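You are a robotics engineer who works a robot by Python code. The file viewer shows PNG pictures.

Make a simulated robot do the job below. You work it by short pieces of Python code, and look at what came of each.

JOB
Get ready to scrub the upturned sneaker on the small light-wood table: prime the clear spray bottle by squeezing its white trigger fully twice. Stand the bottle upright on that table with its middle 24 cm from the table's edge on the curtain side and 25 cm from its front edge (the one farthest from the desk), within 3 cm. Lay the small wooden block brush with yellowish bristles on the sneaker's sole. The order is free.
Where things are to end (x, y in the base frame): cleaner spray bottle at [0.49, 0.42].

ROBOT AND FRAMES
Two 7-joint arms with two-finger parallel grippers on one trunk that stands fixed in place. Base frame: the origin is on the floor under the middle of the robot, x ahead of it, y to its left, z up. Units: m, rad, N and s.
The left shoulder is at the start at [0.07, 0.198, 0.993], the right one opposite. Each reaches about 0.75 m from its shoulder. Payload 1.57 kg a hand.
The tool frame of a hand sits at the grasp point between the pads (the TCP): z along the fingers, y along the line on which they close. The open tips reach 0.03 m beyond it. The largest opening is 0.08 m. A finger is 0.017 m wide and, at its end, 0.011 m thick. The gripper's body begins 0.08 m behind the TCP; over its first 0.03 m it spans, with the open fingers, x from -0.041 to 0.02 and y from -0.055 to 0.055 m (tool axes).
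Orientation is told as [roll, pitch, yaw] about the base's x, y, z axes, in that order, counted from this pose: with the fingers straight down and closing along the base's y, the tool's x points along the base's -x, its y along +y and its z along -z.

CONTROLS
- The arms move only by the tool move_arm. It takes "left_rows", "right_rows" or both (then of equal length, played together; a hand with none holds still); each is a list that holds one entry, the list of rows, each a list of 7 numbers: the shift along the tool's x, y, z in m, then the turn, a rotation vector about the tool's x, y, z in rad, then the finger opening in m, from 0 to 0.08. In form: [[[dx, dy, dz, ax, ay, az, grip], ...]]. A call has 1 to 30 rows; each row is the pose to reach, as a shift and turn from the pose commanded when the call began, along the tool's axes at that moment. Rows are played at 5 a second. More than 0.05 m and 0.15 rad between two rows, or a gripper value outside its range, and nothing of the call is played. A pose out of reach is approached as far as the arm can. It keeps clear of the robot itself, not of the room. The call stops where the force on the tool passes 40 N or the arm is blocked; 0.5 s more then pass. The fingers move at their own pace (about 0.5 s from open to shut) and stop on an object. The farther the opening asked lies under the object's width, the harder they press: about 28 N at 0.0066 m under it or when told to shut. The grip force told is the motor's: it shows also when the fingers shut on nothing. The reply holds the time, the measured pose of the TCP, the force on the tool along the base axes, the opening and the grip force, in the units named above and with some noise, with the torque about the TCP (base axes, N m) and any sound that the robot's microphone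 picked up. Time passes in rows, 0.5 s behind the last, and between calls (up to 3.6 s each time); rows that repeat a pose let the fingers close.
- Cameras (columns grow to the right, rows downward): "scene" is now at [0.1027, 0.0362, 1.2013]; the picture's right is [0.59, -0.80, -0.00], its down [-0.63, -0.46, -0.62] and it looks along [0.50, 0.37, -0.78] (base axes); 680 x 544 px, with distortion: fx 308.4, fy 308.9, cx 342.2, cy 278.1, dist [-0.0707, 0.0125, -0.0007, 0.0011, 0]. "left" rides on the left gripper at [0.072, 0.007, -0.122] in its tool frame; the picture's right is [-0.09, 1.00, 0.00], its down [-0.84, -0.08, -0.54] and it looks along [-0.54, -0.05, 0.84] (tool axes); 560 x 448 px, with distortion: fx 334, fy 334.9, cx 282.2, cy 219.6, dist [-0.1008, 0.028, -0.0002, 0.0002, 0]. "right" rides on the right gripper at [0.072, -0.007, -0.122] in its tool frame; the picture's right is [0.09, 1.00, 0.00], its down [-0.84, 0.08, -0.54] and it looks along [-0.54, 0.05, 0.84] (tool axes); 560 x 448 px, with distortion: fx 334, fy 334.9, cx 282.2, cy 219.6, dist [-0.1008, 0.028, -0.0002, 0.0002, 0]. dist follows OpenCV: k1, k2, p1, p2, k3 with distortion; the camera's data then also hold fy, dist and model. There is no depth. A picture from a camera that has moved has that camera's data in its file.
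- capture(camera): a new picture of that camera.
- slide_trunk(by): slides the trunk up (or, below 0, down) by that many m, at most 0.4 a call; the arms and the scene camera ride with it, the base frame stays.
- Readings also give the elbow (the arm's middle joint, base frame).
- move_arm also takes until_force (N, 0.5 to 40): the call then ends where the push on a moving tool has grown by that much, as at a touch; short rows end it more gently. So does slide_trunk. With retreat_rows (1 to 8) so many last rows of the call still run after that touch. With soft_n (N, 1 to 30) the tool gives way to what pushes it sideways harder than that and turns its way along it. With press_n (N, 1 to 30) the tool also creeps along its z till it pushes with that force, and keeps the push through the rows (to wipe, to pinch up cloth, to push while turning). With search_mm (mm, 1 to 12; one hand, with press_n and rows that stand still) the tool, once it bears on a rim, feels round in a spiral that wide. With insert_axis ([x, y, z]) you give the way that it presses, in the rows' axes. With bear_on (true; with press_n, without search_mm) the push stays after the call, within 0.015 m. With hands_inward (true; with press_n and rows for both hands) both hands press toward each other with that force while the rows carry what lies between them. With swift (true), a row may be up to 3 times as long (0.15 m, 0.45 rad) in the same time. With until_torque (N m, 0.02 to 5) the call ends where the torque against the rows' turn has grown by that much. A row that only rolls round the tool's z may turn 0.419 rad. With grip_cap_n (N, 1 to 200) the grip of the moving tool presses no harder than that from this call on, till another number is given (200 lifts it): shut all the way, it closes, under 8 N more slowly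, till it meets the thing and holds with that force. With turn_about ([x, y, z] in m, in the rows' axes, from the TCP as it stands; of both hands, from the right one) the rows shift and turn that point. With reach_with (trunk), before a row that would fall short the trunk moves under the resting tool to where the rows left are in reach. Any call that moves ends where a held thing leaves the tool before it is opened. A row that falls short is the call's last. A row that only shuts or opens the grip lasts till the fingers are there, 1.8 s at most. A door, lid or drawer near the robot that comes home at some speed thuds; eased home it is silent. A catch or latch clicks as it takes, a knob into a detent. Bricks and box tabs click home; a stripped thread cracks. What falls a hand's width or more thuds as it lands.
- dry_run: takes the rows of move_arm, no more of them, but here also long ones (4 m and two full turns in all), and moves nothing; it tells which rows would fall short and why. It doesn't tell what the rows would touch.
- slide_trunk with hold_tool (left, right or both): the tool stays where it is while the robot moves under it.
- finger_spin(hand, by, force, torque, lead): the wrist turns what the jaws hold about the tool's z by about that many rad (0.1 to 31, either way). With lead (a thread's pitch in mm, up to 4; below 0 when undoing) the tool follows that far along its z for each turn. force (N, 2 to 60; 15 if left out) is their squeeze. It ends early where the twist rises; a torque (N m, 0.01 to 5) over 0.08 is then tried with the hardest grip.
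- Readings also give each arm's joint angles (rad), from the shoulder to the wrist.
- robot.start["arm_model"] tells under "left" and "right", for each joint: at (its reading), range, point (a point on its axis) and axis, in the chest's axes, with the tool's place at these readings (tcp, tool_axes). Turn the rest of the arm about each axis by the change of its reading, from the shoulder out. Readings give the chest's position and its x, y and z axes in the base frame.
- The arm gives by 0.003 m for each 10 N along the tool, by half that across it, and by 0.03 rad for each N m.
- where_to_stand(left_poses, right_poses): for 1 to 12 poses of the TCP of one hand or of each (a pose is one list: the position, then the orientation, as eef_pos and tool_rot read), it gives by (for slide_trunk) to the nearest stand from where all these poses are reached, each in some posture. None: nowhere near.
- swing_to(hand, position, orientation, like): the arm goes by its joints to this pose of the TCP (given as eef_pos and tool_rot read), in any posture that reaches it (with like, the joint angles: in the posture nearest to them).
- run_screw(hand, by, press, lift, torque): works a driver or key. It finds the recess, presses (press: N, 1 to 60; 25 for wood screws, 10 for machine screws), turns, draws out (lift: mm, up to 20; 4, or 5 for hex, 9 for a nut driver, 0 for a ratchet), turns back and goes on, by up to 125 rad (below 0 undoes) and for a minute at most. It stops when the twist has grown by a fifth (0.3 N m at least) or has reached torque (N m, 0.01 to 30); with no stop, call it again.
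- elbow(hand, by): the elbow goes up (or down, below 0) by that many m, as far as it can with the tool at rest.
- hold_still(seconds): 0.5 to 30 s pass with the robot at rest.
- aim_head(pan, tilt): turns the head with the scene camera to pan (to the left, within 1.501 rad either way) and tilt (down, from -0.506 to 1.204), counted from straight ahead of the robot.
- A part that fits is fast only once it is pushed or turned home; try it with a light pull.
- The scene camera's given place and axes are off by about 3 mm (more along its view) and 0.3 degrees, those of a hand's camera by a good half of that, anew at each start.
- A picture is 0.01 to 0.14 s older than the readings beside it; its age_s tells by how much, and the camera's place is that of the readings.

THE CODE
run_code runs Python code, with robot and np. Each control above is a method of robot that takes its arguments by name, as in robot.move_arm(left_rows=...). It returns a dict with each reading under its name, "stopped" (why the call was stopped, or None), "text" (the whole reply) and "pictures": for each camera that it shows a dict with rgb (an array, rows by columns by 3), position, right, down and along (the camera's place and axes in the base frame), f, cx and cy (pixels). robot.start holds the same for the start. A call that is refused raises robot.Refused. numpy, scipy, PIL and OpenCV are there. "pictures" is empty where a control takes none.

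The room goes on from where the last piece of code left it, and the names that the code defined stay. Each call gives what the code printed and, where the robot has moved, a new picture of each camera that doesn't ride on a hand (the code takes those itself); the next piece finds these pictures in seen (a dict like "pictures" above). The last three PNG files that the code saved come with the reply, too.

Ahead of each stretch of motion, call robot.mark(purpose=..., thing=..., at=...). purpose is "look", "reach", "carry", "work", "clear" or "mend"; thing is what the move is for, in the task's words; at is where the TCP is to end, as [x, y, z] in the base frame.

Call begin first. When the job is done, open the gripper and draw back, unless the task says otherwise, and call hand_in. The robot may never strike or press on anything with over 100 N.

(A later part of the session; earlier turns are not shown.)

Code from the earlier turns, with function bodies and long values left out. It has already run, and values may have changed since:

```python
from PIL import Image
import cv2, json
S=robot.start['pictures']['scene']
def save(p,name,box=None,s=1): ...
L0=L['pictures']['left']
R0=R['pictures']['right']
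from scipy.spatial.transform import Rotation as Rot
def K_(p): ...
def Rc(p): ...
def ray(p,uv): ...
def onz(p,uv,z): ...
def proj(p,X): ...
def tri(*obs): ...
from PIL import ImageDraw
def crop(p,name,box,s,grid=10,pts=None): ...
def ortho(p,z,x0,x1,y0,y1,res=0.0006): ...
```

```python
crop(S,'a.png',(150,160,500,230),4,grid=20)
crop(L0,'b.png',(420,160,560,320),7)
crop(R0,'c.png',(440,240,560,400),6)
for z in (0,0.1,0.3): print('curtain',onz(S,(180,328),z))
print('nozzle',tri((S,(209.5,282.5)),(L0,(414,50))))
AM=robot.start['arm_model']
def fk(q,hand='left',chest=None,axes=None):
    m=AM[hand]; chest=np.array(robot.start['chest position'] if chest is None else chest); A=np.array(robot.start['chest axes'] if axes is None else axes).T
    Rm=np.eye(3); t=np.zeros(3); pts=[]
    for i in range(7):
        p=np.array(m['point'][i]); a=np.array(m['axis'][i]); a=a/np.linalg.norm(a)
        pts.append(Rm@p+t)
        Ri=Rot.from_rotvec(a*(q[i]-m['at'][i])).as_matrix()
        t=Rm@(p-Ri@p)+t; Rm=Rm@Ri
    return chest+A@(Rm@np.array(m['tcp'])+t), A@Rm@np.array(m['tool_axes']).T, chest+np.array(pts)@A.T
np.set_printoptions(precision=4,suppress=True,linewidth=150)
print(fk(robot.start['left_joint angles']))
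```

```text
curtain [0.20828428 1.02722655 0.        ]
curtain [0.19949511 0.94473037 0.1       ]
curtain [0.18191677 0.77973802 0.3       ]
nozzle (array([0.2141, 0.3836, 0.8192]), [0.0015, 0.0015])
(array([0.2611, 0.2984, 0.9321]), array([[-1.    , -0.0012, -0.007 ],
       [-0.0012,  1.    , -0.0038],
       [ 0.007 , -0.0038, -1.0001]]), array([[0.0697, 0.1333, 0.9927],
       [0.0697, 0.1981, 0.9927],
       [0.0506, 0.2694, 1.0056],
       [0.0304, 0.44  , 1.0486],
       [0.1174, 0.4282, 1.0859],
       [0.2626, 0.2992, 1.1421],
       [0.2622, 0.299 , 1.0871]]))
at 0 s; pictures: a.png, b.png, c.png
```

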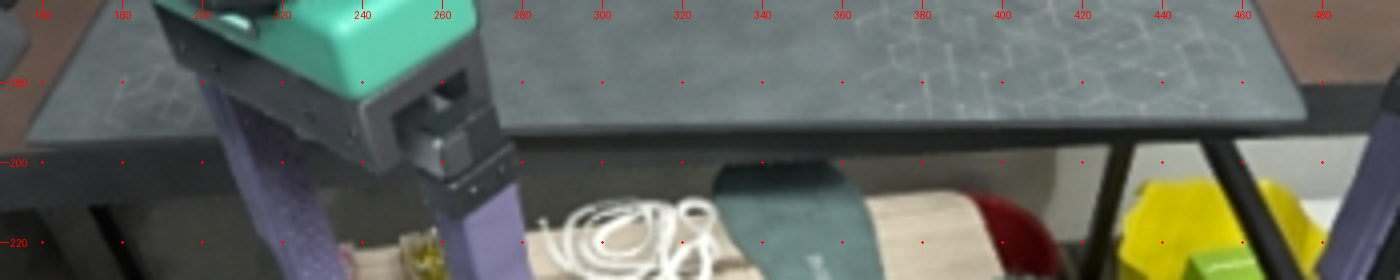

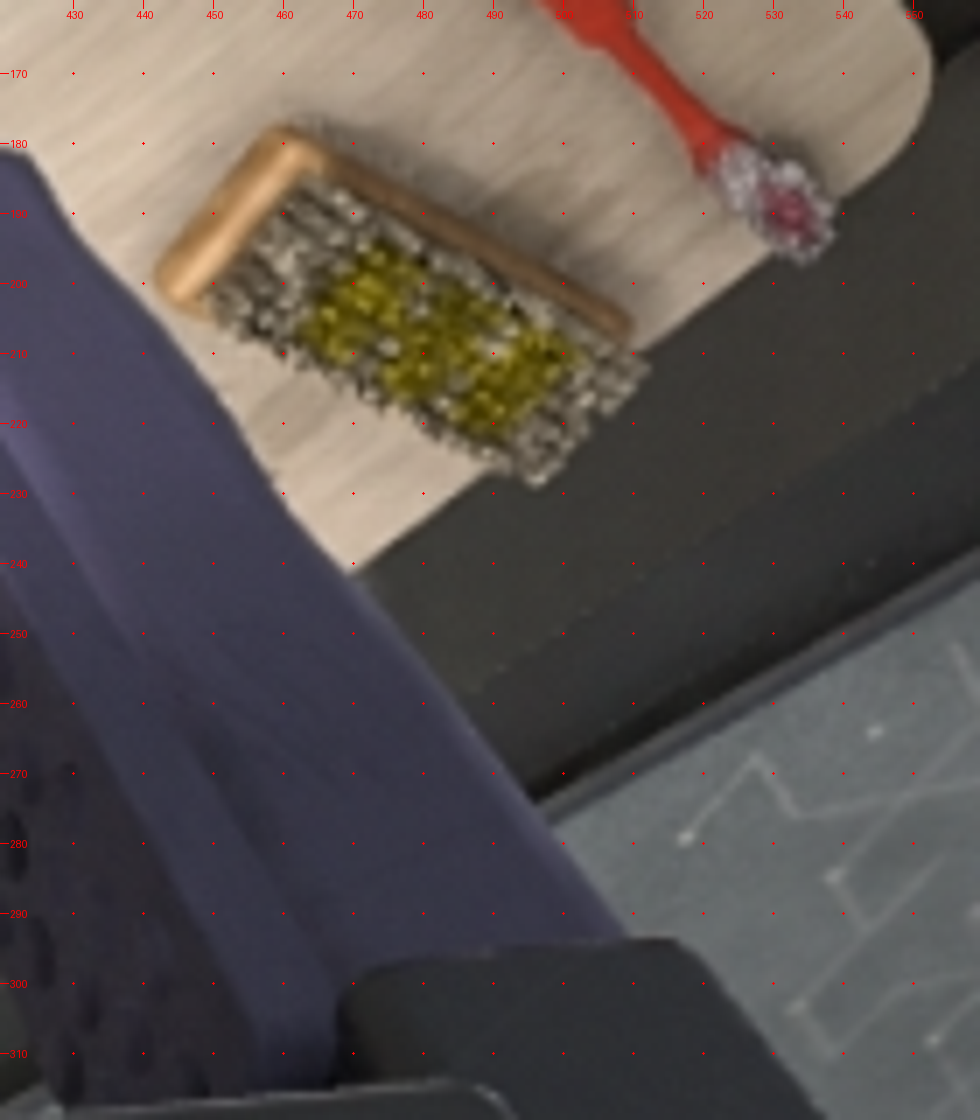

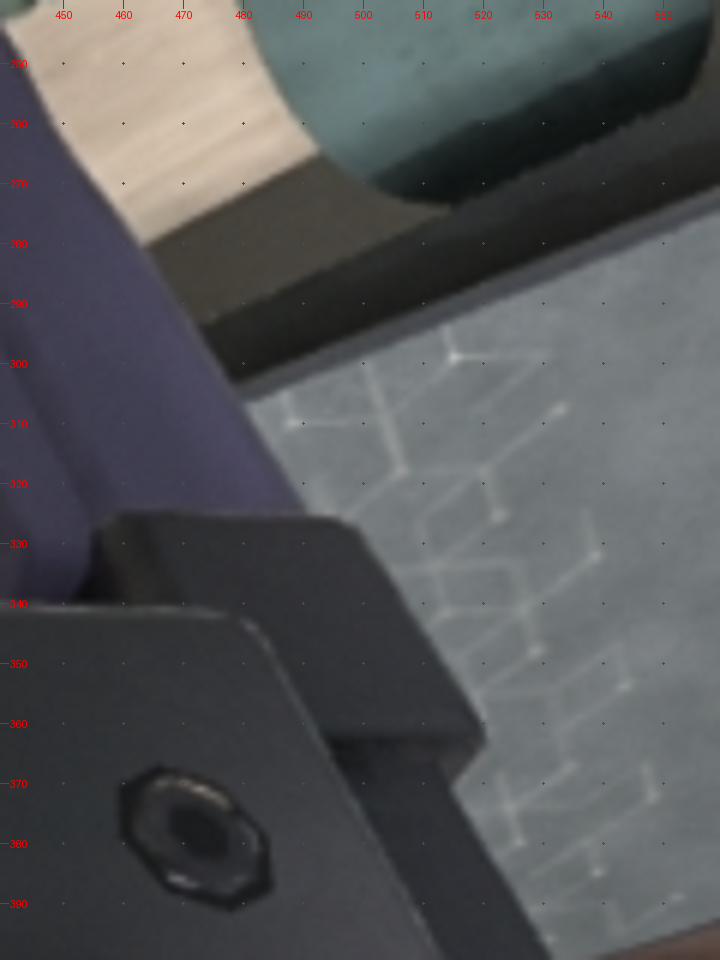

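```python
for z in (0.68,0.70,0.72,0.74,0.76,0.78):
    a=onz(S,(157,196),z); b=onz(S,(476,191.5),z); d=(b-a)/np.linalg.norm(b-a); n=np.array([-d[1],d[0],0])
    P=[onz(S,(300,194),z),onz(L0,(496,274.5),z),onz(L0,(559,239),z),onz(R0,(478,304),z),onz(R0,(559,270),z)]
    print(z,a,b,np.array([(p-a)@n for p in P]), 'brush dist',(np.array([.452,.565,z])-a)@n,'target',(np.array([.49,.42,z])-a)@n)
ortho(L0,0.648,0.38,0.54,0.48,0.68,0.0002).save('a.png')
ortho(S,0.648,0.38,0.54,0.48,0.68,0.0002).save('b.png')
ortho(L0,0.739,0.28,0.64,0.1,0.36,0.0004).save('c.png')
```

```text
0.68 [0.3643 0.8908 0.68  ] [0.917  0.1652 0.68  ] [-0.0071 -0.0143 -0.0129 -0.0027 -0.0046] brush dist -0.12764117469092964 target -0.1852769815172655
0.7 [0.3542 0.858  0.7   ] [0.8858 0.1602 0.7   ] [-0.0068 -0.0122 -0.0108 -0.0028 -0.0046] brush dist -0.09979003704930423 target -0.15742584387564004
0.72 [0.3442 0.8252 0.72  ] [0.8545 0.1553 0.72  ] [-0.0065 -0.01   -0.0087 -0.0029 -0.0045] brush dist -0.07193889940767868 target -0.12957470623401451
0.74 [0.3342 0.7925 0.74  ] [0.8233 0.1503 0.74  ] [-0.0063 -0.0079 -0.0067 -0.003  -0.0045] brush dist -0.044087761766053085 target -0.10172356859238892
0.76 [0.3241 0.7597 0.76  ] [0.7921 0.1454 0.76  ] [-0.006  -0.0057 -0.0046 -0.003  -0.0045] brush dist -0.016236624124427553 target -0.07387243095076339
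0.78 [0.3141 0.7269 0.78  ] [0.7608 0.1404 0.78  ] [-0.0057 -0.0036 -0.0025 -0.0031 -0.0045] brush dist 0.011614513517197994 target -0.04602129330913784
at 0 s; pictures: a.png, b.png, c.png
```

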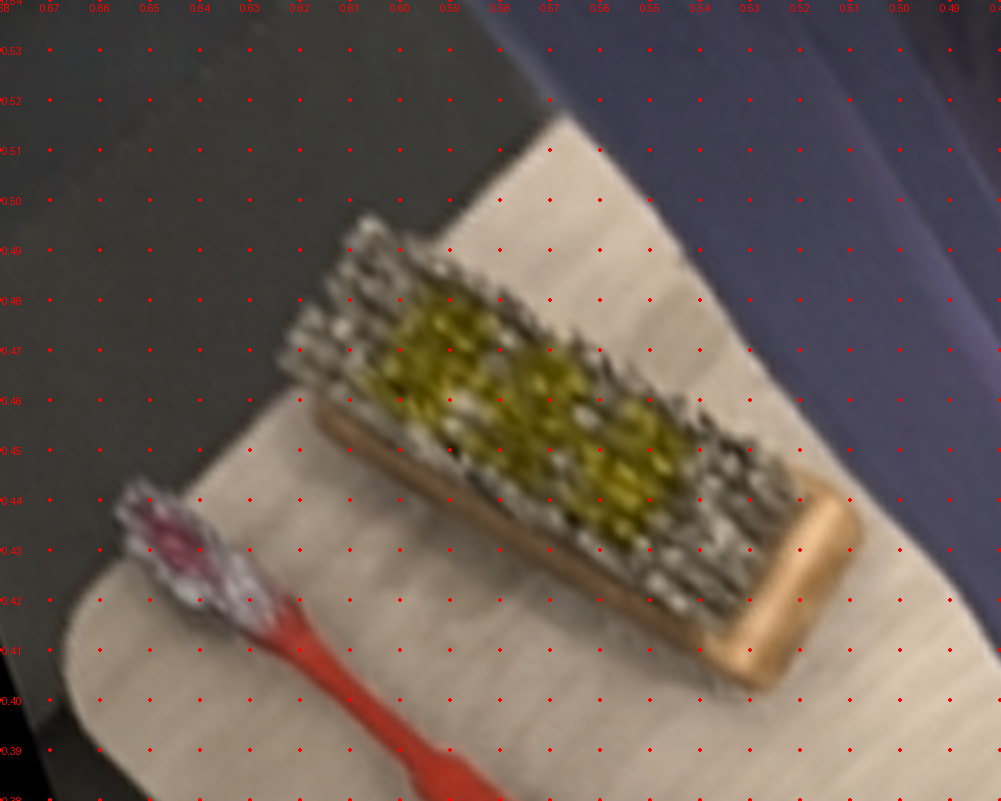

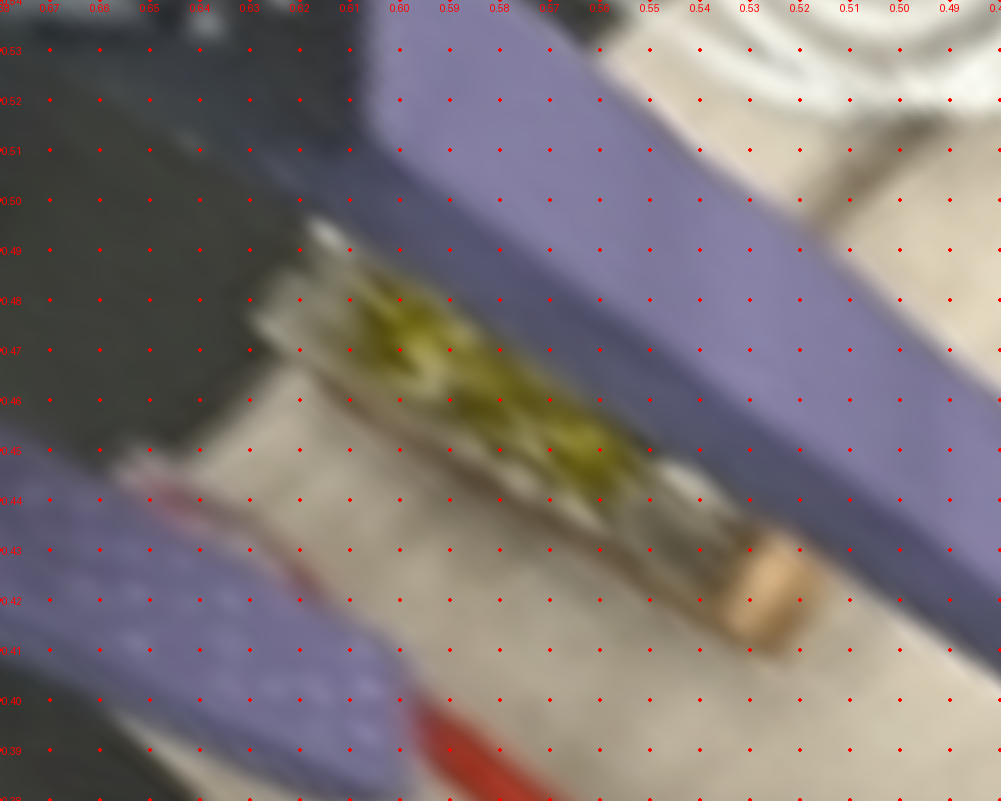

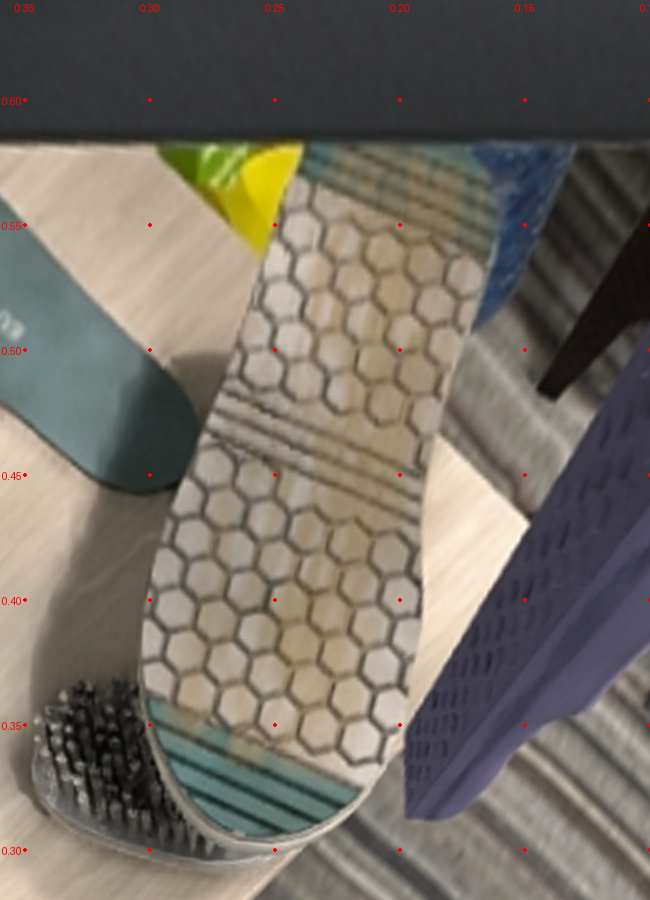

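```python
from scipy.interpolate import PchipInterpolator, CubicSpline
from scipy.spatial.transform import RotationSpline
R00=np.diag([-1.,1,-1])
def rpy2R(r): return Rot.from_euler('xyz',r).as_matrix()@R00
def R2rpy(Rm): return Rot.from_matrix(Rm@R00.T).as_euler('xyz')
def Rlean(yaw,lean,spin=0):  # fingers lean forward (toward heading yaw) by lean, then spin about own z; degrees
    return Rot.from_euler('z',yaw,degrees=True).as_matrix()@Rot.from_euler('y',-lean,degrees=True).as_matrix()@R00@Rot.from_euler('z',spin,degrees=True).as_matrix()
cmd={'p':np.array(robot.start['left_eef_pos']),'R':rpy2R(robot.start['left_tool_rot']),'g':0.08}
def path(wps,vs=0.035,ws=0.11,nmin=3,start=None):
    s0=start or (cmd['p'],cmd['R'],cmd['g'])
    W=[s0]+list(wps); P=np.array([w[0] for w in W],float); Rs=Rot.from_matrix([w[1] for w in W]); G=np.array([w[2] for w in W])
    seg=[max(np.linalg.norm(P[i+1]-P[i])/vs,(Rs[i].inv()*Rs[i+1]).magnitude()/ws,1e-3) for i in range(len(W)-1)]
    T=np.r_[0,np.cumsum(seg)]; n=max(nmin,int(np.ceil(T[-1]))+2)
    w=np.ones(n); w[0]=w[-1]=0.35
    if n>4: w[1]=w[-2]=0.72
    t=np.minimum(np.cumsum(w)/w.sum()*T[-1],T[-1])
    return list(zip(PchipInterpolator(T,P)(t),RotationSpline(T,Rs)(t).as_matrix(),np.interp(t,T,G)))
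def rows(ps):
    return [[[float(x) for x in np.r_[cmd['R'].T@(p-cmd['p']),Rot.from_matrix(cmd['R'].T@Rm).as_rotvec(),np.clip(g,0,0.08)]] for p,Rm,g in ps]]
def show(r):
    print('t',r['clock'],'stopped',r['stopped'],*[f"\n {k}: {r[k]}" for k in r if k.startswith('left') or k in('chest position',) or 'sound' in k])
last=None
def play(ps,**kw):
    global last
    r=robot.move_arm(left_rows=rows(ps),**kw); last=r
    if r['stopped']: cmd.update(p=np.array(r['left_eef_pos']),R=rpy2R(r['left_tool_rot']))
    else: cmd.update(p=np.array(ps[-1][0]),R=ps[-1][1],g=float(ps[-1][2]))
    show(r); return r
def dry(ps): print(robot.dry_run(left_rows=rows(ps))['text'])
ps=path([(np.array([0.405,0.495,0.83]),Rlean(58,15),0.08)])
print(len(ps)); dry(ps)
dry(ps+[(np.array([0.443,0.553,0.67]),Rlean(58,15),0.08),(np.array([0.42,0.5,0.8]),Rlean(58,15),0.08),(np.array([0.44,0.24,0.8]),Rlean(0,15),0.08),(np.array([0.44,0.24,0.77]),Rlean(-15,15),0.08)])
```

```text
12
every row is in reach
every row is in reach
at 0 s; pictures: scene
```

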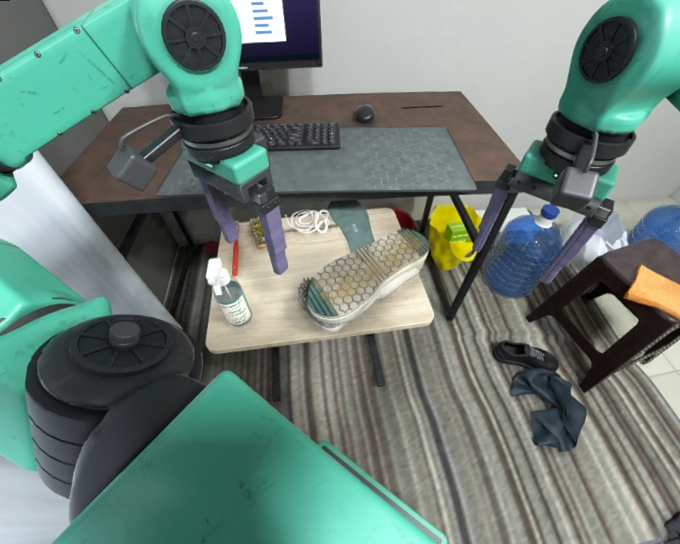

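```python
robot.mark(purpose='reach',thing='small wooden block brush',at=[0.443,0.553,0.67])
r=play(path([(np.array([0.405,0.495,0.82]),Rlean(58,15),0.068)]))
L1=robot.capture(camera='left')['pictures']['left']; save(L1,'l1.png',s=2)
```

```text
t 3.0 stopped None 
 left_eef_pos: [0.4041, 0.4954, 0.8192] 
 left_tool_rot: [0.001, -0.256, 1.015] 
 left_ft_force: [0.5, -0.3, 0.5] 
 left_ft_torque: [0.0, 0.0, 0.01] 
 left_grip_width: 0.0688 
 left_finger_force: 0.1 
 left_joint angles: [0.745, 1.585, -0.651, 1.45, -1.765, 1.51, -2.26] 
 left_elbow: [0.0947, 0.4469, 1.0002] 
 left joints allow a turn about the tool's z of: [0.698, -5.236] 
 chest position: [-0.0064, -0.007, 0.9961]
at 3 s; pictures: scene, l1.png
```

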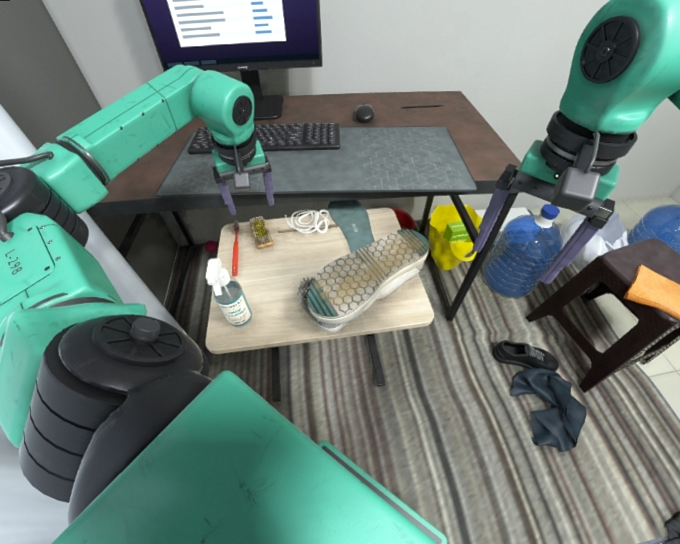

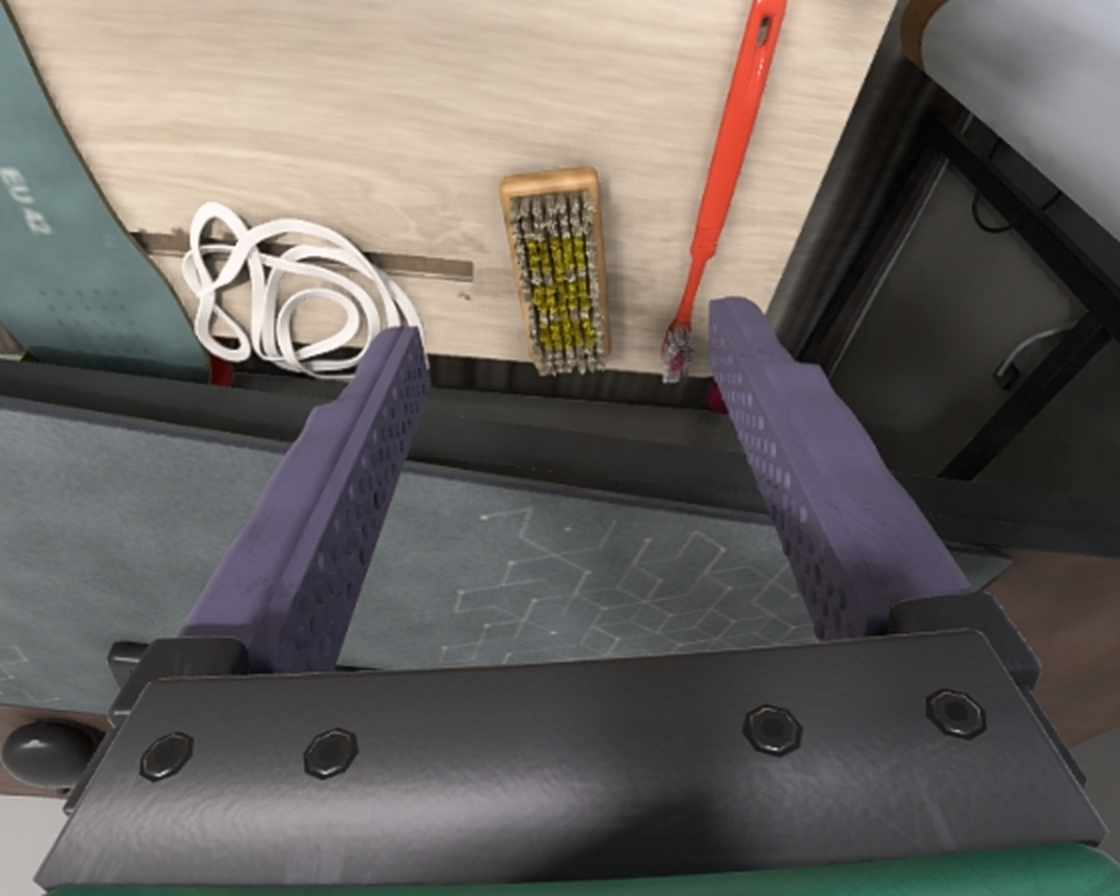

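```python
S1=seen['scene']
crop(L1,'a.png',(230,70,360,205),8)
print('hole',tri((S,(234,270)),(L0,(465.5,119.5)),(L1,(381.5,15))), tri((L0,(465.5,119.5)),(L1,(381.5,15))))
print('mat dot',tri((L0,(517.3,279)),(L1,(242,258.5))))
print('mat corner',tri((S,(157,196)),(L1,(507,279))))
print('EU',tri((S,(354.5,227.3)),(L0,(351,292)),(R0,(504.5,224)),(L1,(12,100.5))))
ortho(L1,0.638,0.3,0.7,0.3,0.7,0.0004).save('b.png')
ortho(L0,0.638,0.3,0.7,0.3,0.7,0.0004).save('c.png')
```

```text
hole (array([0.3229, 0.5212, 0.6474]), [0.0028, 0.0032, 0.0006]) (array([0.3224, 0.5248, 0.6394]), [0.0009, 0.0009])
mat dot (array([0.5284, 0.603 , 0.7281]), [0.0005, 0.0005])
mat corner (array([0.3264, 0.7673, 0.7549]), [0.0004, 0.0004])
EU (array([0.617 , 0.3797, 0.6423]), [0.0034, 0.0032, 0.0008, 0.0006])
at 3 s; pictures: a.png, b.png, c.png
```

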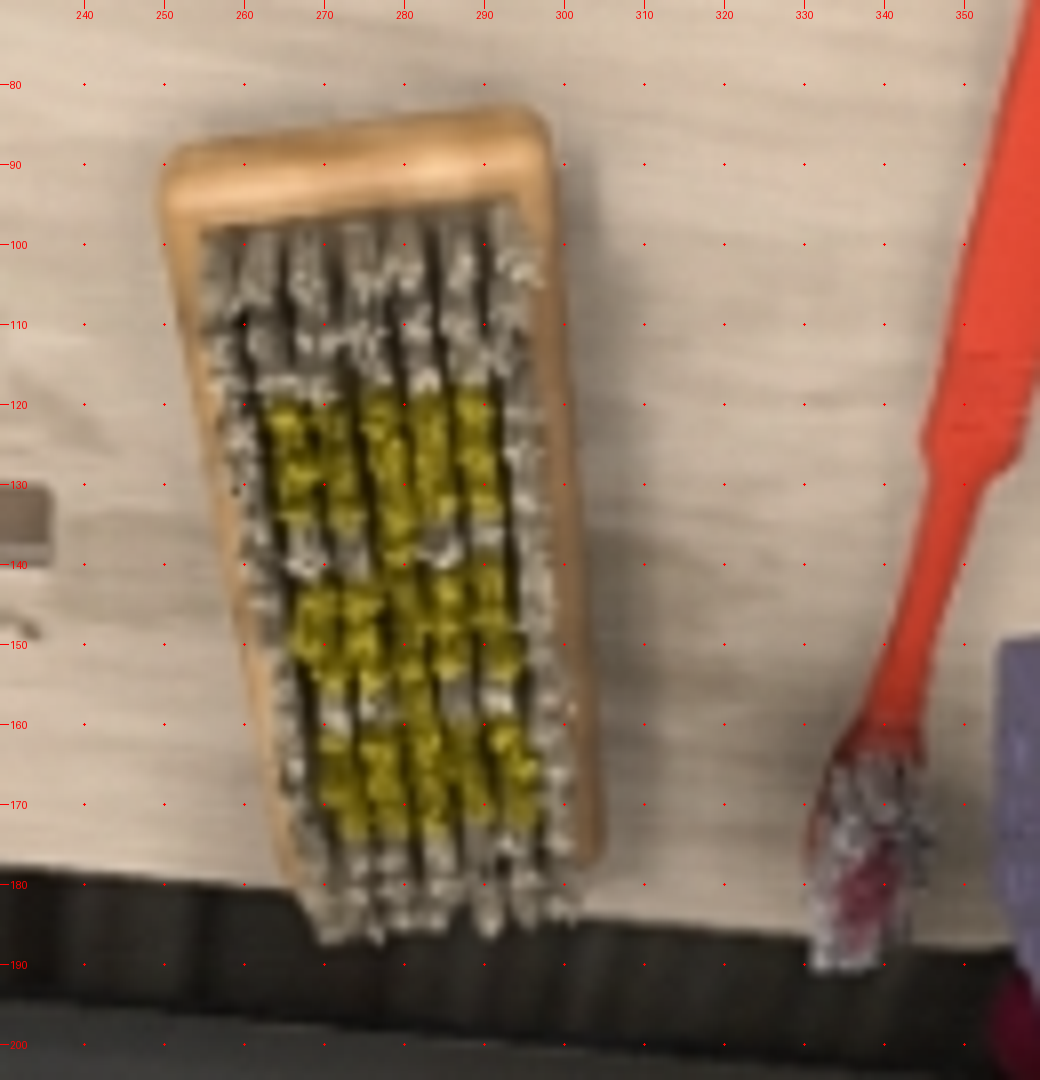

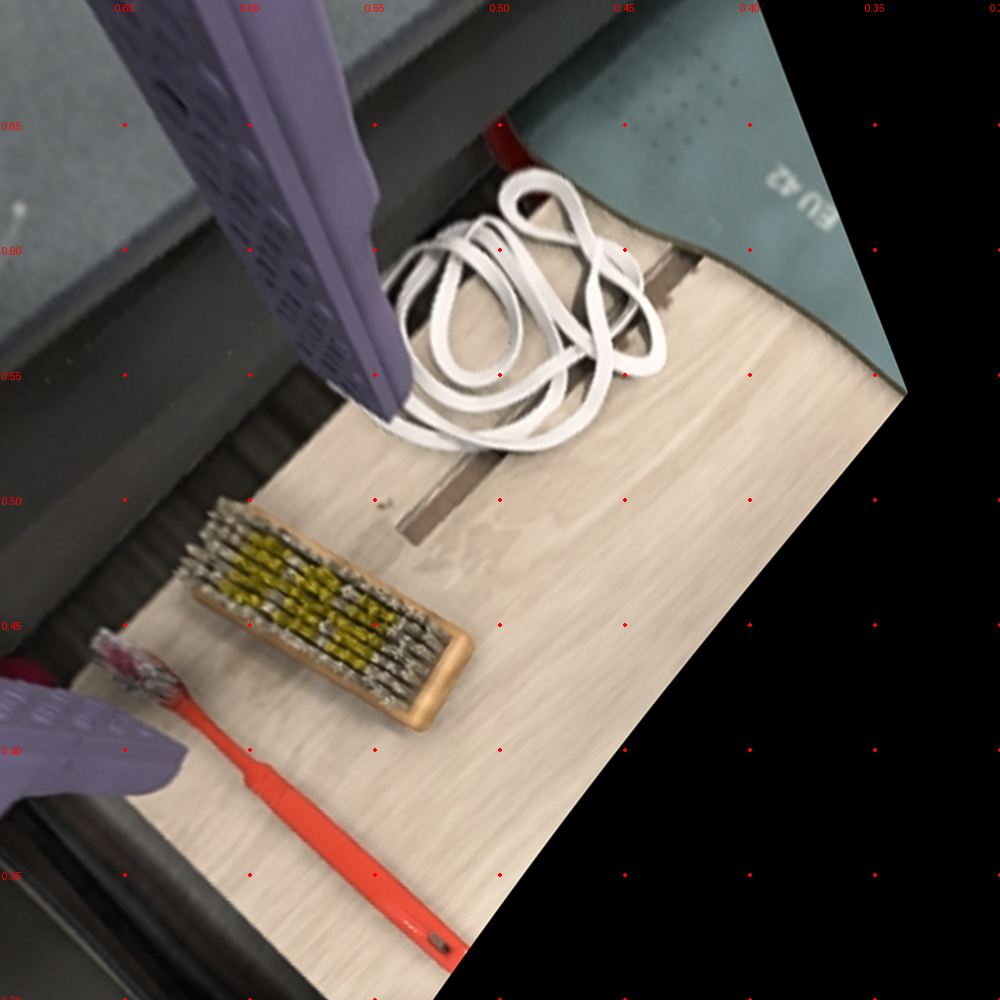

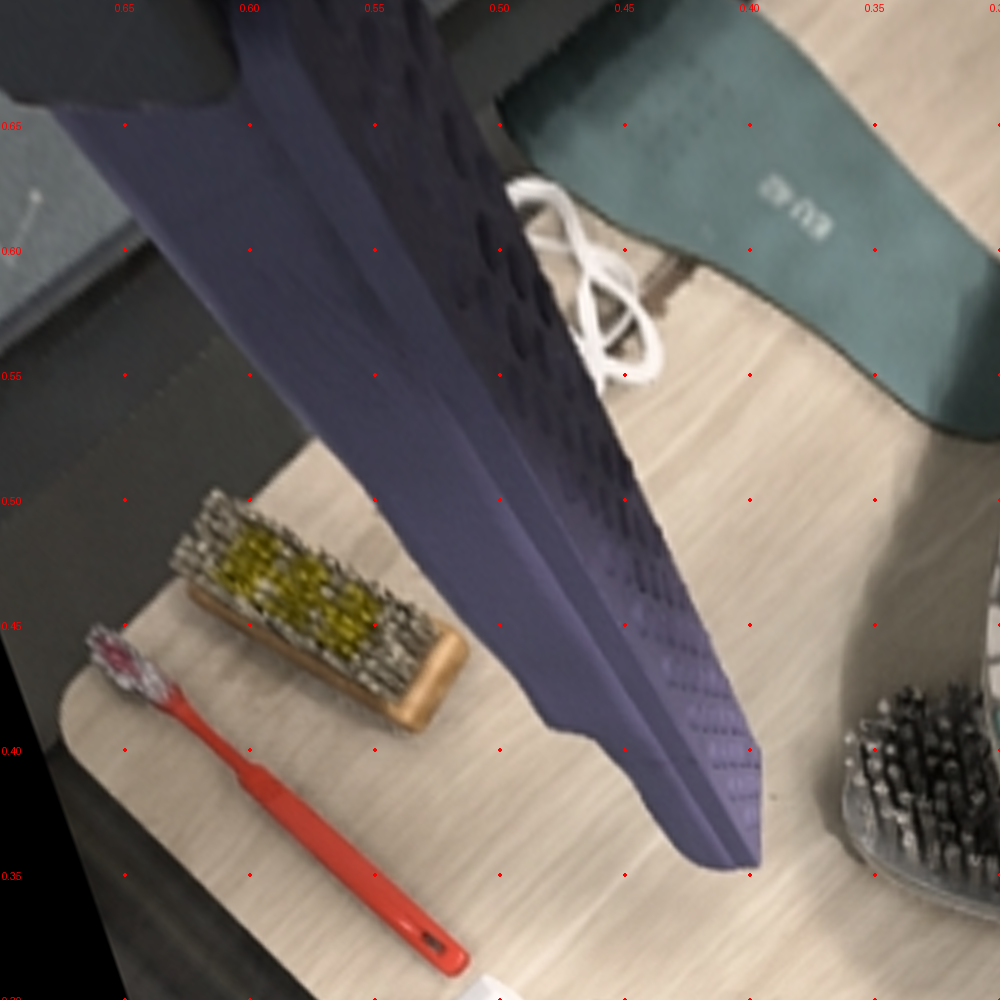

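```python
hb=np.array([np.cos(np.radians(59.5)),np.sin(np.radians(59.5)),0]); B=np.array([0.4495,0.562,0.638])
for z in (0.72,0.73,0.74,0.75,0.76):
    a=onz(S,(157,196),z); b=onz(S,(300,194),z); d=(b-a)/np.linalg.norm(b-a); n=np.array([-d[1],d[0],0])
    P=[onz(L1,uv,z) for uv in [(210,232),(290,244),(370,257),(5,198)]]
    print(z,np.array([(p-a)@n for p in P]),np.array([(p-B)@n for p in P]), (onz(L0,(496,274.5),z)-B)@n)
# table height by matching the wood grain between the two hand pictures
for z in np.arange(0.626,0.652,0.003):
    A=np.array(ortho(L0,z,0.42,0.60,0.36,0.43,0.0005).convert('L'),np.float32)
    print(round(z,3),onz(L0,(378,278),z),onz(L0,(520,203),z))
print(tri((L0,(457.5,178)),(L1,(297,83.5)),))
print(tri((L0,(441.5,199)),(L1,(250,89)),))
Rg=Rlean(59.5,20)
print(proj(L1,[cmd['p']+cmd['R']@np.array([x,y,0.03]) for x in(0.0085,-0.0085) for y in (-0.0344,0.0344)]))
crop(L1,'a.png',(150,130,420,260),5,pts=[np.array(last['left_eef_pos'])+rpy2R(last['left_tool_rot'])@np.array([x,y,zz]) for x in(0.0085,-0.0085) for y in (-0.0344,0.0344) for zz in (0.03,0.015,0,-0.015)])
```

```text
0.72 [-0.0037 -0.0062 -0.007  -0.0006] [0.0674 0.0649 0.0641 0.0704] 0.0663226409744039
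0.73 [-0.002  -0.0043 -0.0051  0.0009] [0.0554 0.053  0.0522 0.0582] 0.053480580812747945
0.74 [-0.0002 -0.0025 -0.0032  0.0025] [0.0433 0.041  0.0403 0.046 ] 0.040638520651091935
0.75 [ 0.0015 -0.0007 -0.0014  0.004 ] [0.0313 0.0291 0.0284 0.0338] 0.027796460489435983
0.76 [0.0032 0.0012 0.0005 0.0056] [0.0192 0.0172 0.0166 0.0216] 0.01495440032778004
0.626 [0.6001 0.4311 0.626 ] [0.4665 0.6498 0.626 ]
0.629 [0.5972 0.4302 0.629 ] [0.4645 0.6473 0.629 ]
0.632 [0.5944 0.4292 0.632 ] [0.4626 0.6449 0.632 ]
0.635 [0.5915 0.4283 0.635 ] [0.4606 0.6425 0.635 ]
0.638 [0.5886 0.4274 0.638 ] [0.4587 0.64   0.638 ]
0.641 [0.5857 0.4265 0.641 ] [0.4567 0.6376 0.641 ]
0.644 [0.5829 0.4255 0.644 ] [0.4548 0.6352 0.644 ]
0.647 [0.58   0.4246 0.647 ] [0.4528 0.6327 0.647 ]
0.65 [0.5771 0.4237 0.65  ] [0.4509 0.6303 0.65  ]
(array([0.4069, 0.5303, 0.6393]), [0.0002, 0.0002])
(array([0.4427, 0.5121, 0.636 ]), [0.0018, 0.0018])
[[205.9351 168.2753]
 [345.8743 156.6071]
 [212.6161 198.3643]
 [345.5472 187.8819]]
at 3 s; pictures: a.png
```

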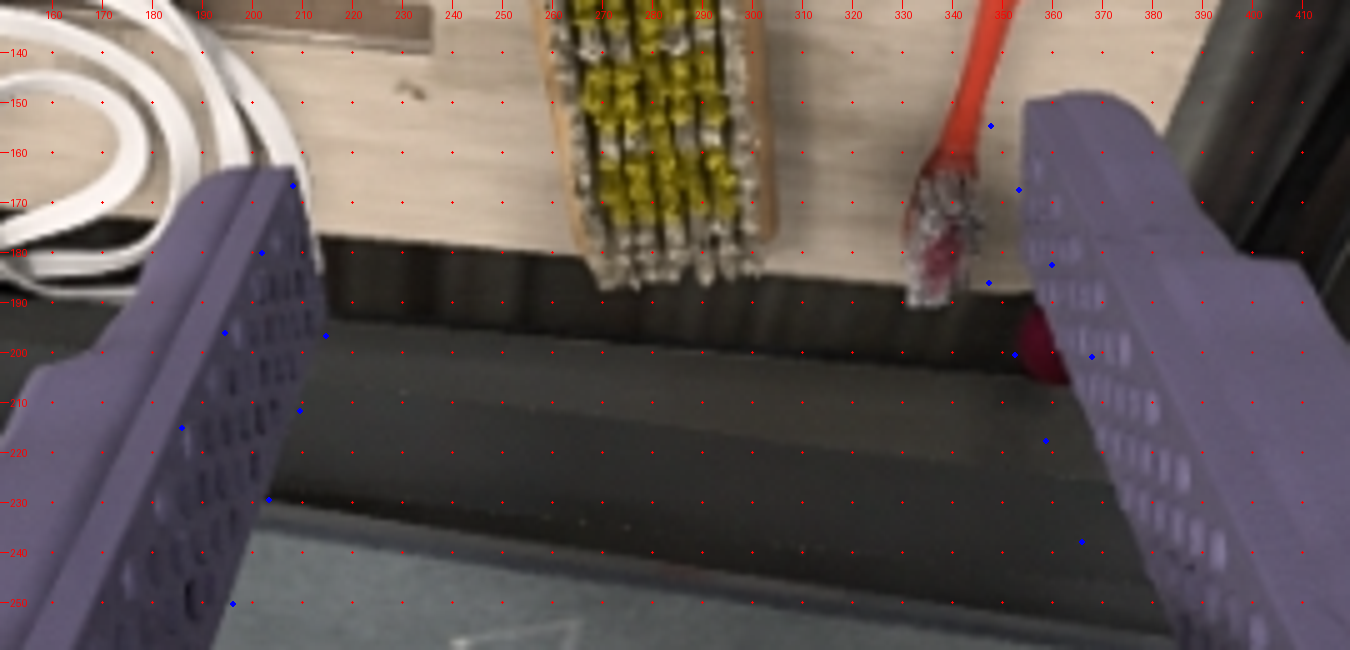

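```python
Rg=Rlean(59.5,20); zt=Rg[:,2]
tip=B-0.002*hb; tip[2]=0.642; Pg=tip-0.03*zt; print(Pg)
robot.mark(purpose='reach',thing='small wooden block brush',at=[float(x) for x in Pg])
r=play(path([(Pg-0.035*zt,Rg,0.066)],vs=0.03))
L2=robot.capture(camera='left')['pictures']['left']; save(L2,'l1.png',s=2)
crop(L2,'a.png',(220,30,360,240),5)
```

```text
[0.4433 0.5514 0.6702]
t 5.7 stopped None 
 left_eef_pos: [0.437, 0.5426, 0.7] 
 left_tool_rot: [0.001, -0.351, 1.041] 
 left_ft_force: [-0.4, -0.4, 0.3] 
 left_ft_torque: [-0.01, 0.01, 0.05] 
 left_grip_width: 0.066 
 left_finger_force: 0.0 
 left_joint angles: [0.648, 1.361, -0.749, 1.159, -1.946, 1.185, -2.3] 
 left_elbow: [0.1306, 0.4403, 0.9498] 
 left joints allow a turn about the tool's z of: [0.698, -5.236] 
 chest position: [-0.0062, -0.0061, 0.9971]
at 6 s; pictures: scene, l1.png, a.png
```

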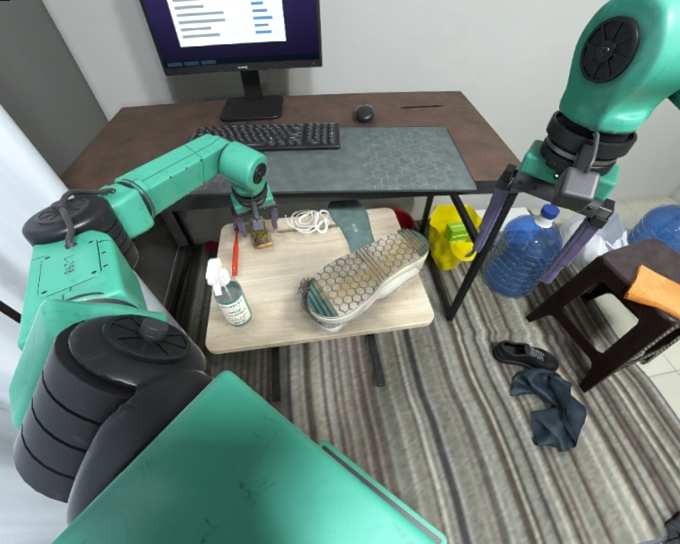

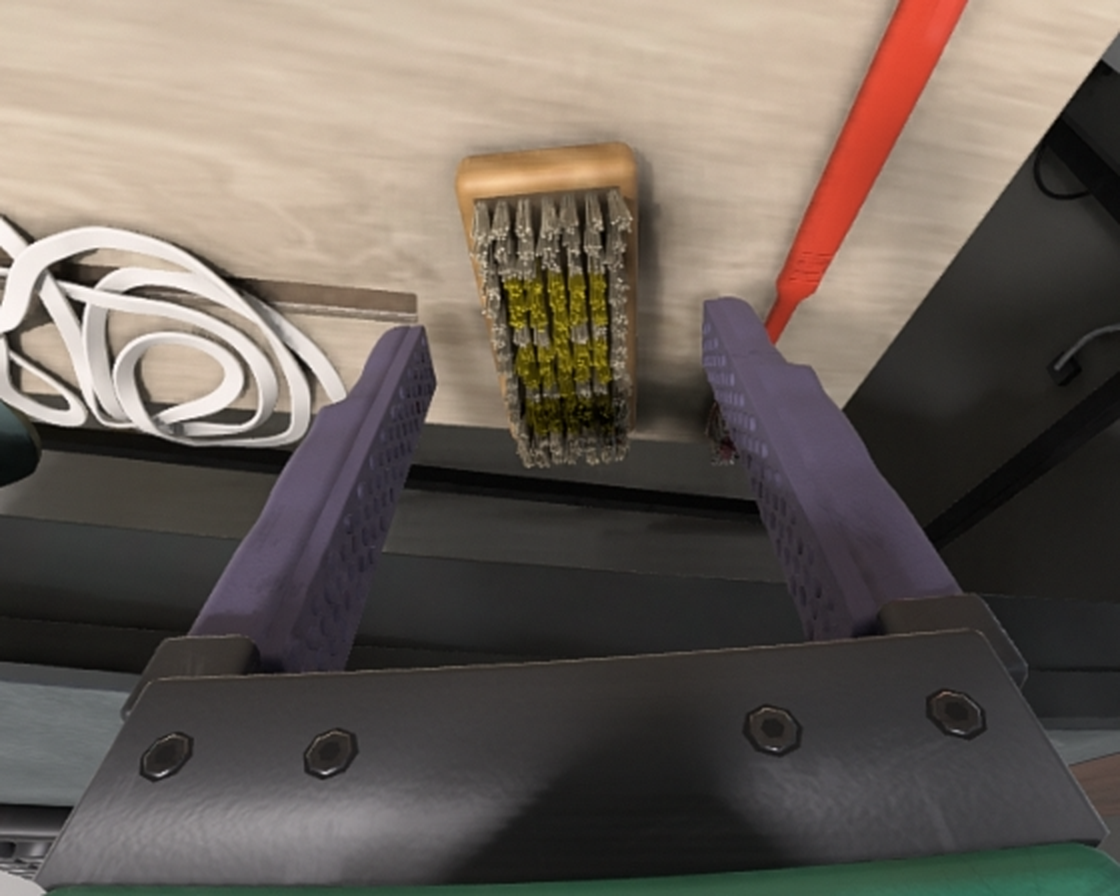

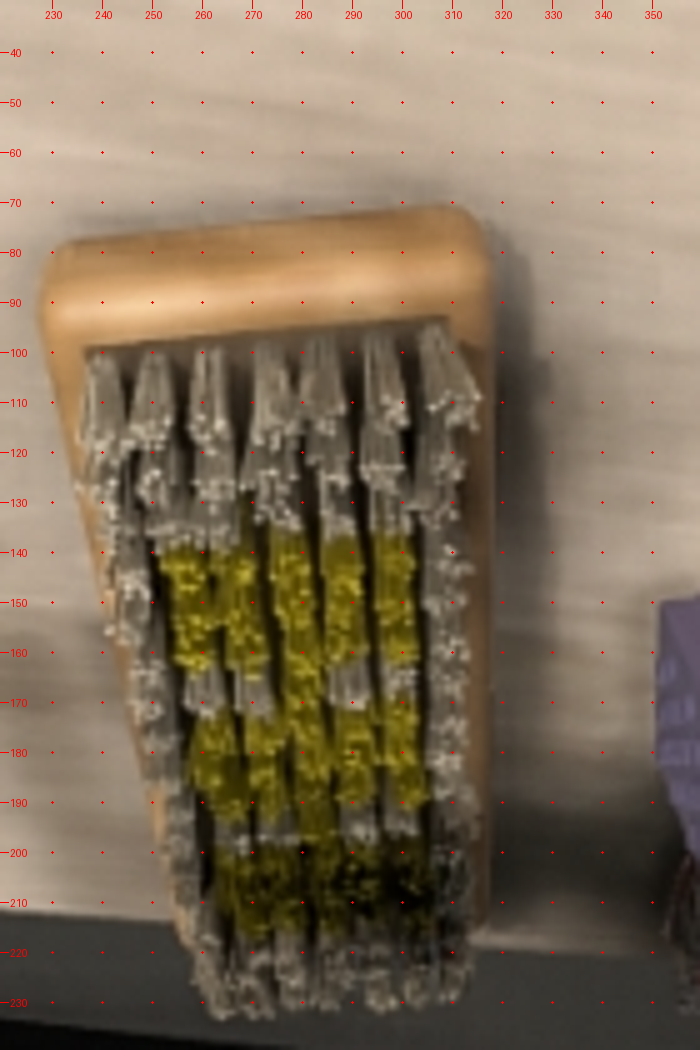

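```python
print('slot',tri((L1,(236,130.5)),(L2,(208,147))))
print('block top a',tri((L1,(254.7,98.3)),(L2,(236.5,99))))
print('block top b',tri((L1,(293.5,94.2)),(L2,(309.3,92.8))))
print('block bottom',tri((L1,(273,85)),(L2,(271,74))))
print('bristle tip',tri((L1,(270,187)),(L2,(263.5,233))))
for uv in [(227.3,90),(317.5,84),(317.5,214),(255,215)]:
    X=onz(L2,uv,0.647)-B; print(X@hb, X@np.array([-hb[1],hb[0],0]))
# grain matching
for z in np.arange(0.626,0.652,0.002):
    a=np.array(ortho(L1,z,0.465,0.51,0.45,0.52,0.0005).convert('L'),np.float32); b=np.array(ortho(L2,z,0.465,0.51,0.45,0.52,0.0005).convert('L'),np.float32)
    a-=cv2.GaussianBlur(a,(0,0),6); b-=cv2.GaussianBlur(b,(0,0),6)
    print(round(z,3),round(float(np.corrcoef(a.ravel(),b.ravel())[0,1]),2),end='; ')
for z in (0.73,0.74,0.75,0.76): print(z,(onz(L2,(5,332),z)-B)@n,(onz(L1,(5,198),z)-B)@n)
```

```text
slot (array([0.4806, 0.533 , 0.6395]), [0.0001, 0.0001])
block top a (array([0.4403, 0.5136, 0.6524]), [0.0003, 0.0003])
block top b (array([0.4119, 0.5314, 0.6516]), [0.0001, 0.0001])
block bottom (array([0.4241, 0.5185, 0.6401]), [0.0001, 0.0001])
bristle tip (array([0.4859, 0.5924, 0.6651]), [0.0002, 0.0002])
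-0.0483520764796521 -0.021280230248389806
-0.046902936113295525 0.021206272804138376
0.052395343963242816 0.020808838677051633
0.047984632161579506 -0.022513139893378827
0.626 0.98; 0.628 0.98; 0.63 0.98; 0.632 0.98; 0.634 0.99; 0.636 0.99; 0.638 0.99; 0.64 0.98; 0.642 0.96; 0.644 0.93; 0.646 0.9; 0.648 0.87; 0.65 0.81; 0.652 0.68; 0.73 0.09033560250275803 0.05823790175255259
0.74 0.0542515784813168 0.0460411912277973
0.75 0.018167554459875578 0.03384448070304199
0.76 -0.017916469561565673 0.02164777017828661
at 6 s; pictures: none, as the robot has not moved
```

```python
off=np.array(last['left_eef_pos'])-cmd['p']; print(off)
Pt=Pg+np.array([0,0,0.0008])-off
r=play(path([(Pt,Rg,0.062)],vs=0.01),until_force=5)
if not r['stopped']:
    r=play([(cmd['p'],cmd['R'],0.0)]*3,grip_cap_n=20)
L3=robot.capture(camera='left')['pictures']['left']; save(L3,'l1.png',s=2)
```

```text
[-0.0002  0.0015 -0.0031]
t 7.5 stopped None 
 left_eef_pos: [0.4431, 0.5513, 0.6721] 
 left_tool_rot: [0.001, -0.351, 1.041] 
 left_ft_force: [0.1, -0.1, 0.7] 
 left_ft_torque: [-0.02, -0.01, 0.01] 
 left_grip_width: 0.063 
 left_finger_force: 0.0 
 left_joint angles: [0.651, 1.274, -0.759, 1.033, -1.977, 1.127, -2.353] 
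 left_elbow: [0.1403, 0.4322, 0.9311] 
 left joints allow a turn about the tool's z of: [0.698, -5.411] 
 chest position: [-0.0061, -0.0061, 0.9971]
t 8.8 stopped None 
 left_eef_pos: [0.4436, 0.5515, 0.6726] 
 left_tool_rot: [0.0, -0.356, 1.04] 
 left_ft_force: [-0.6, 0.7, 2.1] 
 left_mean force: [-0.14, 0.18, 0.74] 
 left_ft_torque: [0.05, -0.05, 0.01] 
 left_grip_width: 0.0421 
 left_finger_force: 15.9 
 left_joint angles: [0.656, 1.271, -0.759, 1.028, -1.983, 1.129, -2.354] 
 left_elbow: [0.1445, 0.4297, 0.9309] 
 left joints allow a turn about the tool's z of: [0.698, -5.411] 
 chest position: [-0.0065, -0.0064, 0.9971]
at 9 s; pictures: scene, l1.png
```

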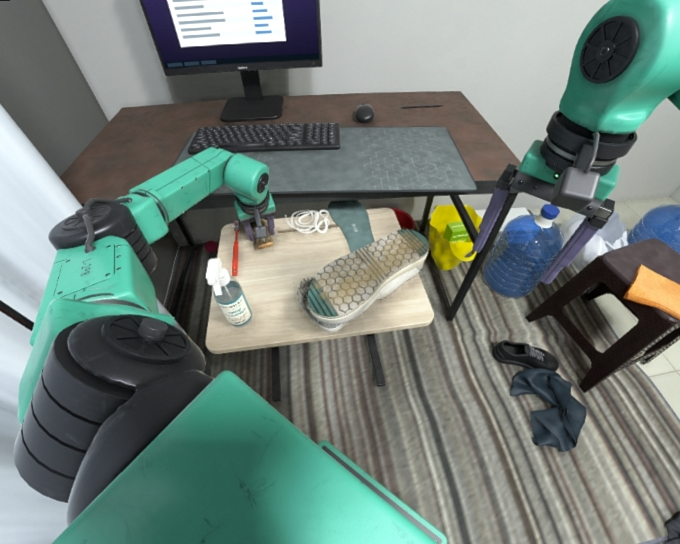

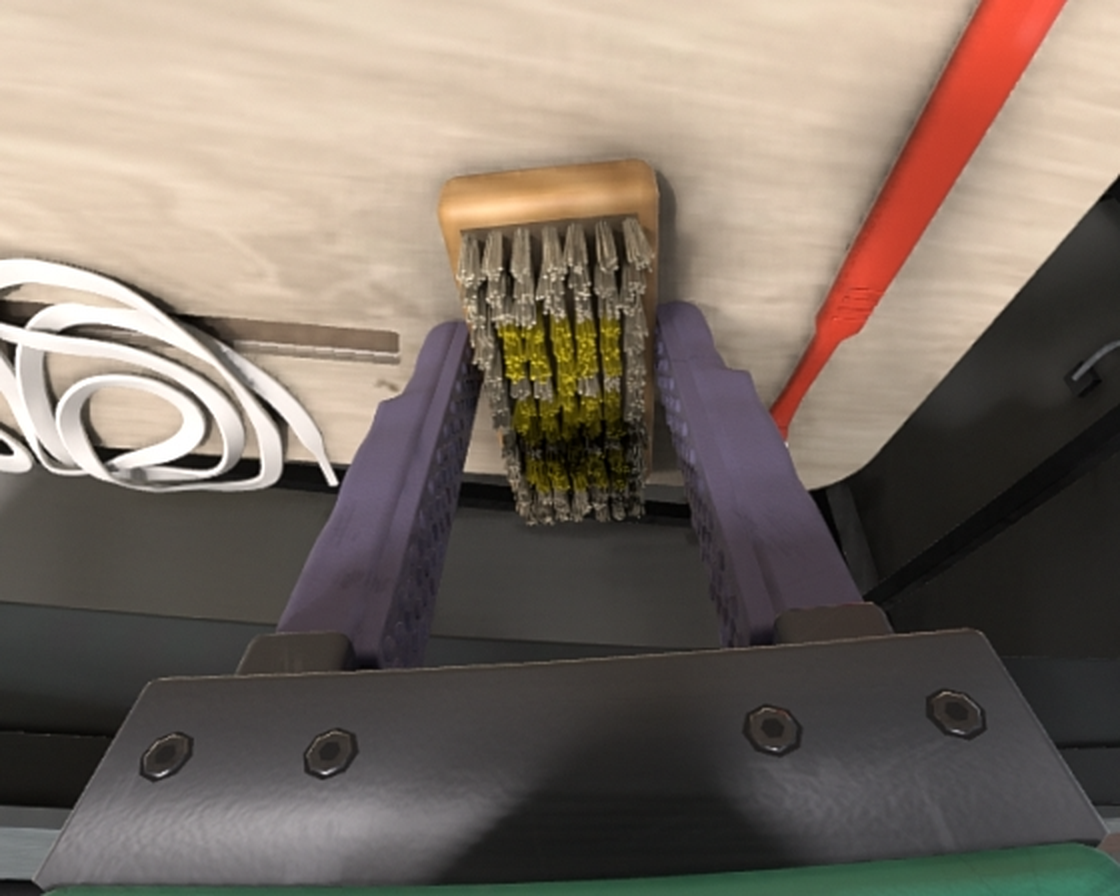

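```python
Ps=np.array([0.434,0.2415,0.7736])
ps=path([(cmd['p']-0.018*hb+[0,0,0.028],Rg,0.0),(cmd['p']-0.055*hb+[0.008,-0.004,0.085],Rlean(54,20),0.0),(np.array([0.428,0.38,0.82]),Rlean(24,20),0.0),(Ps+[0,0,0.025],Rlean(-10,20),0.0)],vs=0.03,ws=0.1)
print(len(ps)); t=robot.dry_run(left_rows=rows(ps))['text']; print(t)
if 'every row' in t:
    robot.mark(purpose='carry',thing='small wooden block brush',at=[float(x) for x in Ps])
    r=play(ps)
    L4=robot.capture(camera='left')['pictures']['left']; save(L4,'l1.png',s=2)
    R4=robot.capture(camera='right')['pictures']['right']; save(R4,'r1.png',s=2)
```

```text
17
every row is in reach
t 13.4 stopped None 
 left_eef_pos: [0.4364, 0.2447, 0.7964] 
 left_tool_rot: [-0.002, -0.348, -0.169] 
 left_ft_force: [-0.4, -0.3, 0.0] 
 left_ft_torque: [-0.01, 0.05, 0.02] 
 left_grip_width: 0.0421 
 left_finger_force: 16.5 
 left_joint angles: [0.78, 1.304, -0.691, 1.944, -1.826, 1.414, -2.77] 
 left_elbow: [0.1456, 0.4372, 0.9473] 
 left joints allow a turn about the tool's z of: [0.175, -6.109] 
 chest position: [-0.0062, -0.0066, 0.9971]
at 13 s; pictures: scene, l1.png, r1.png
```

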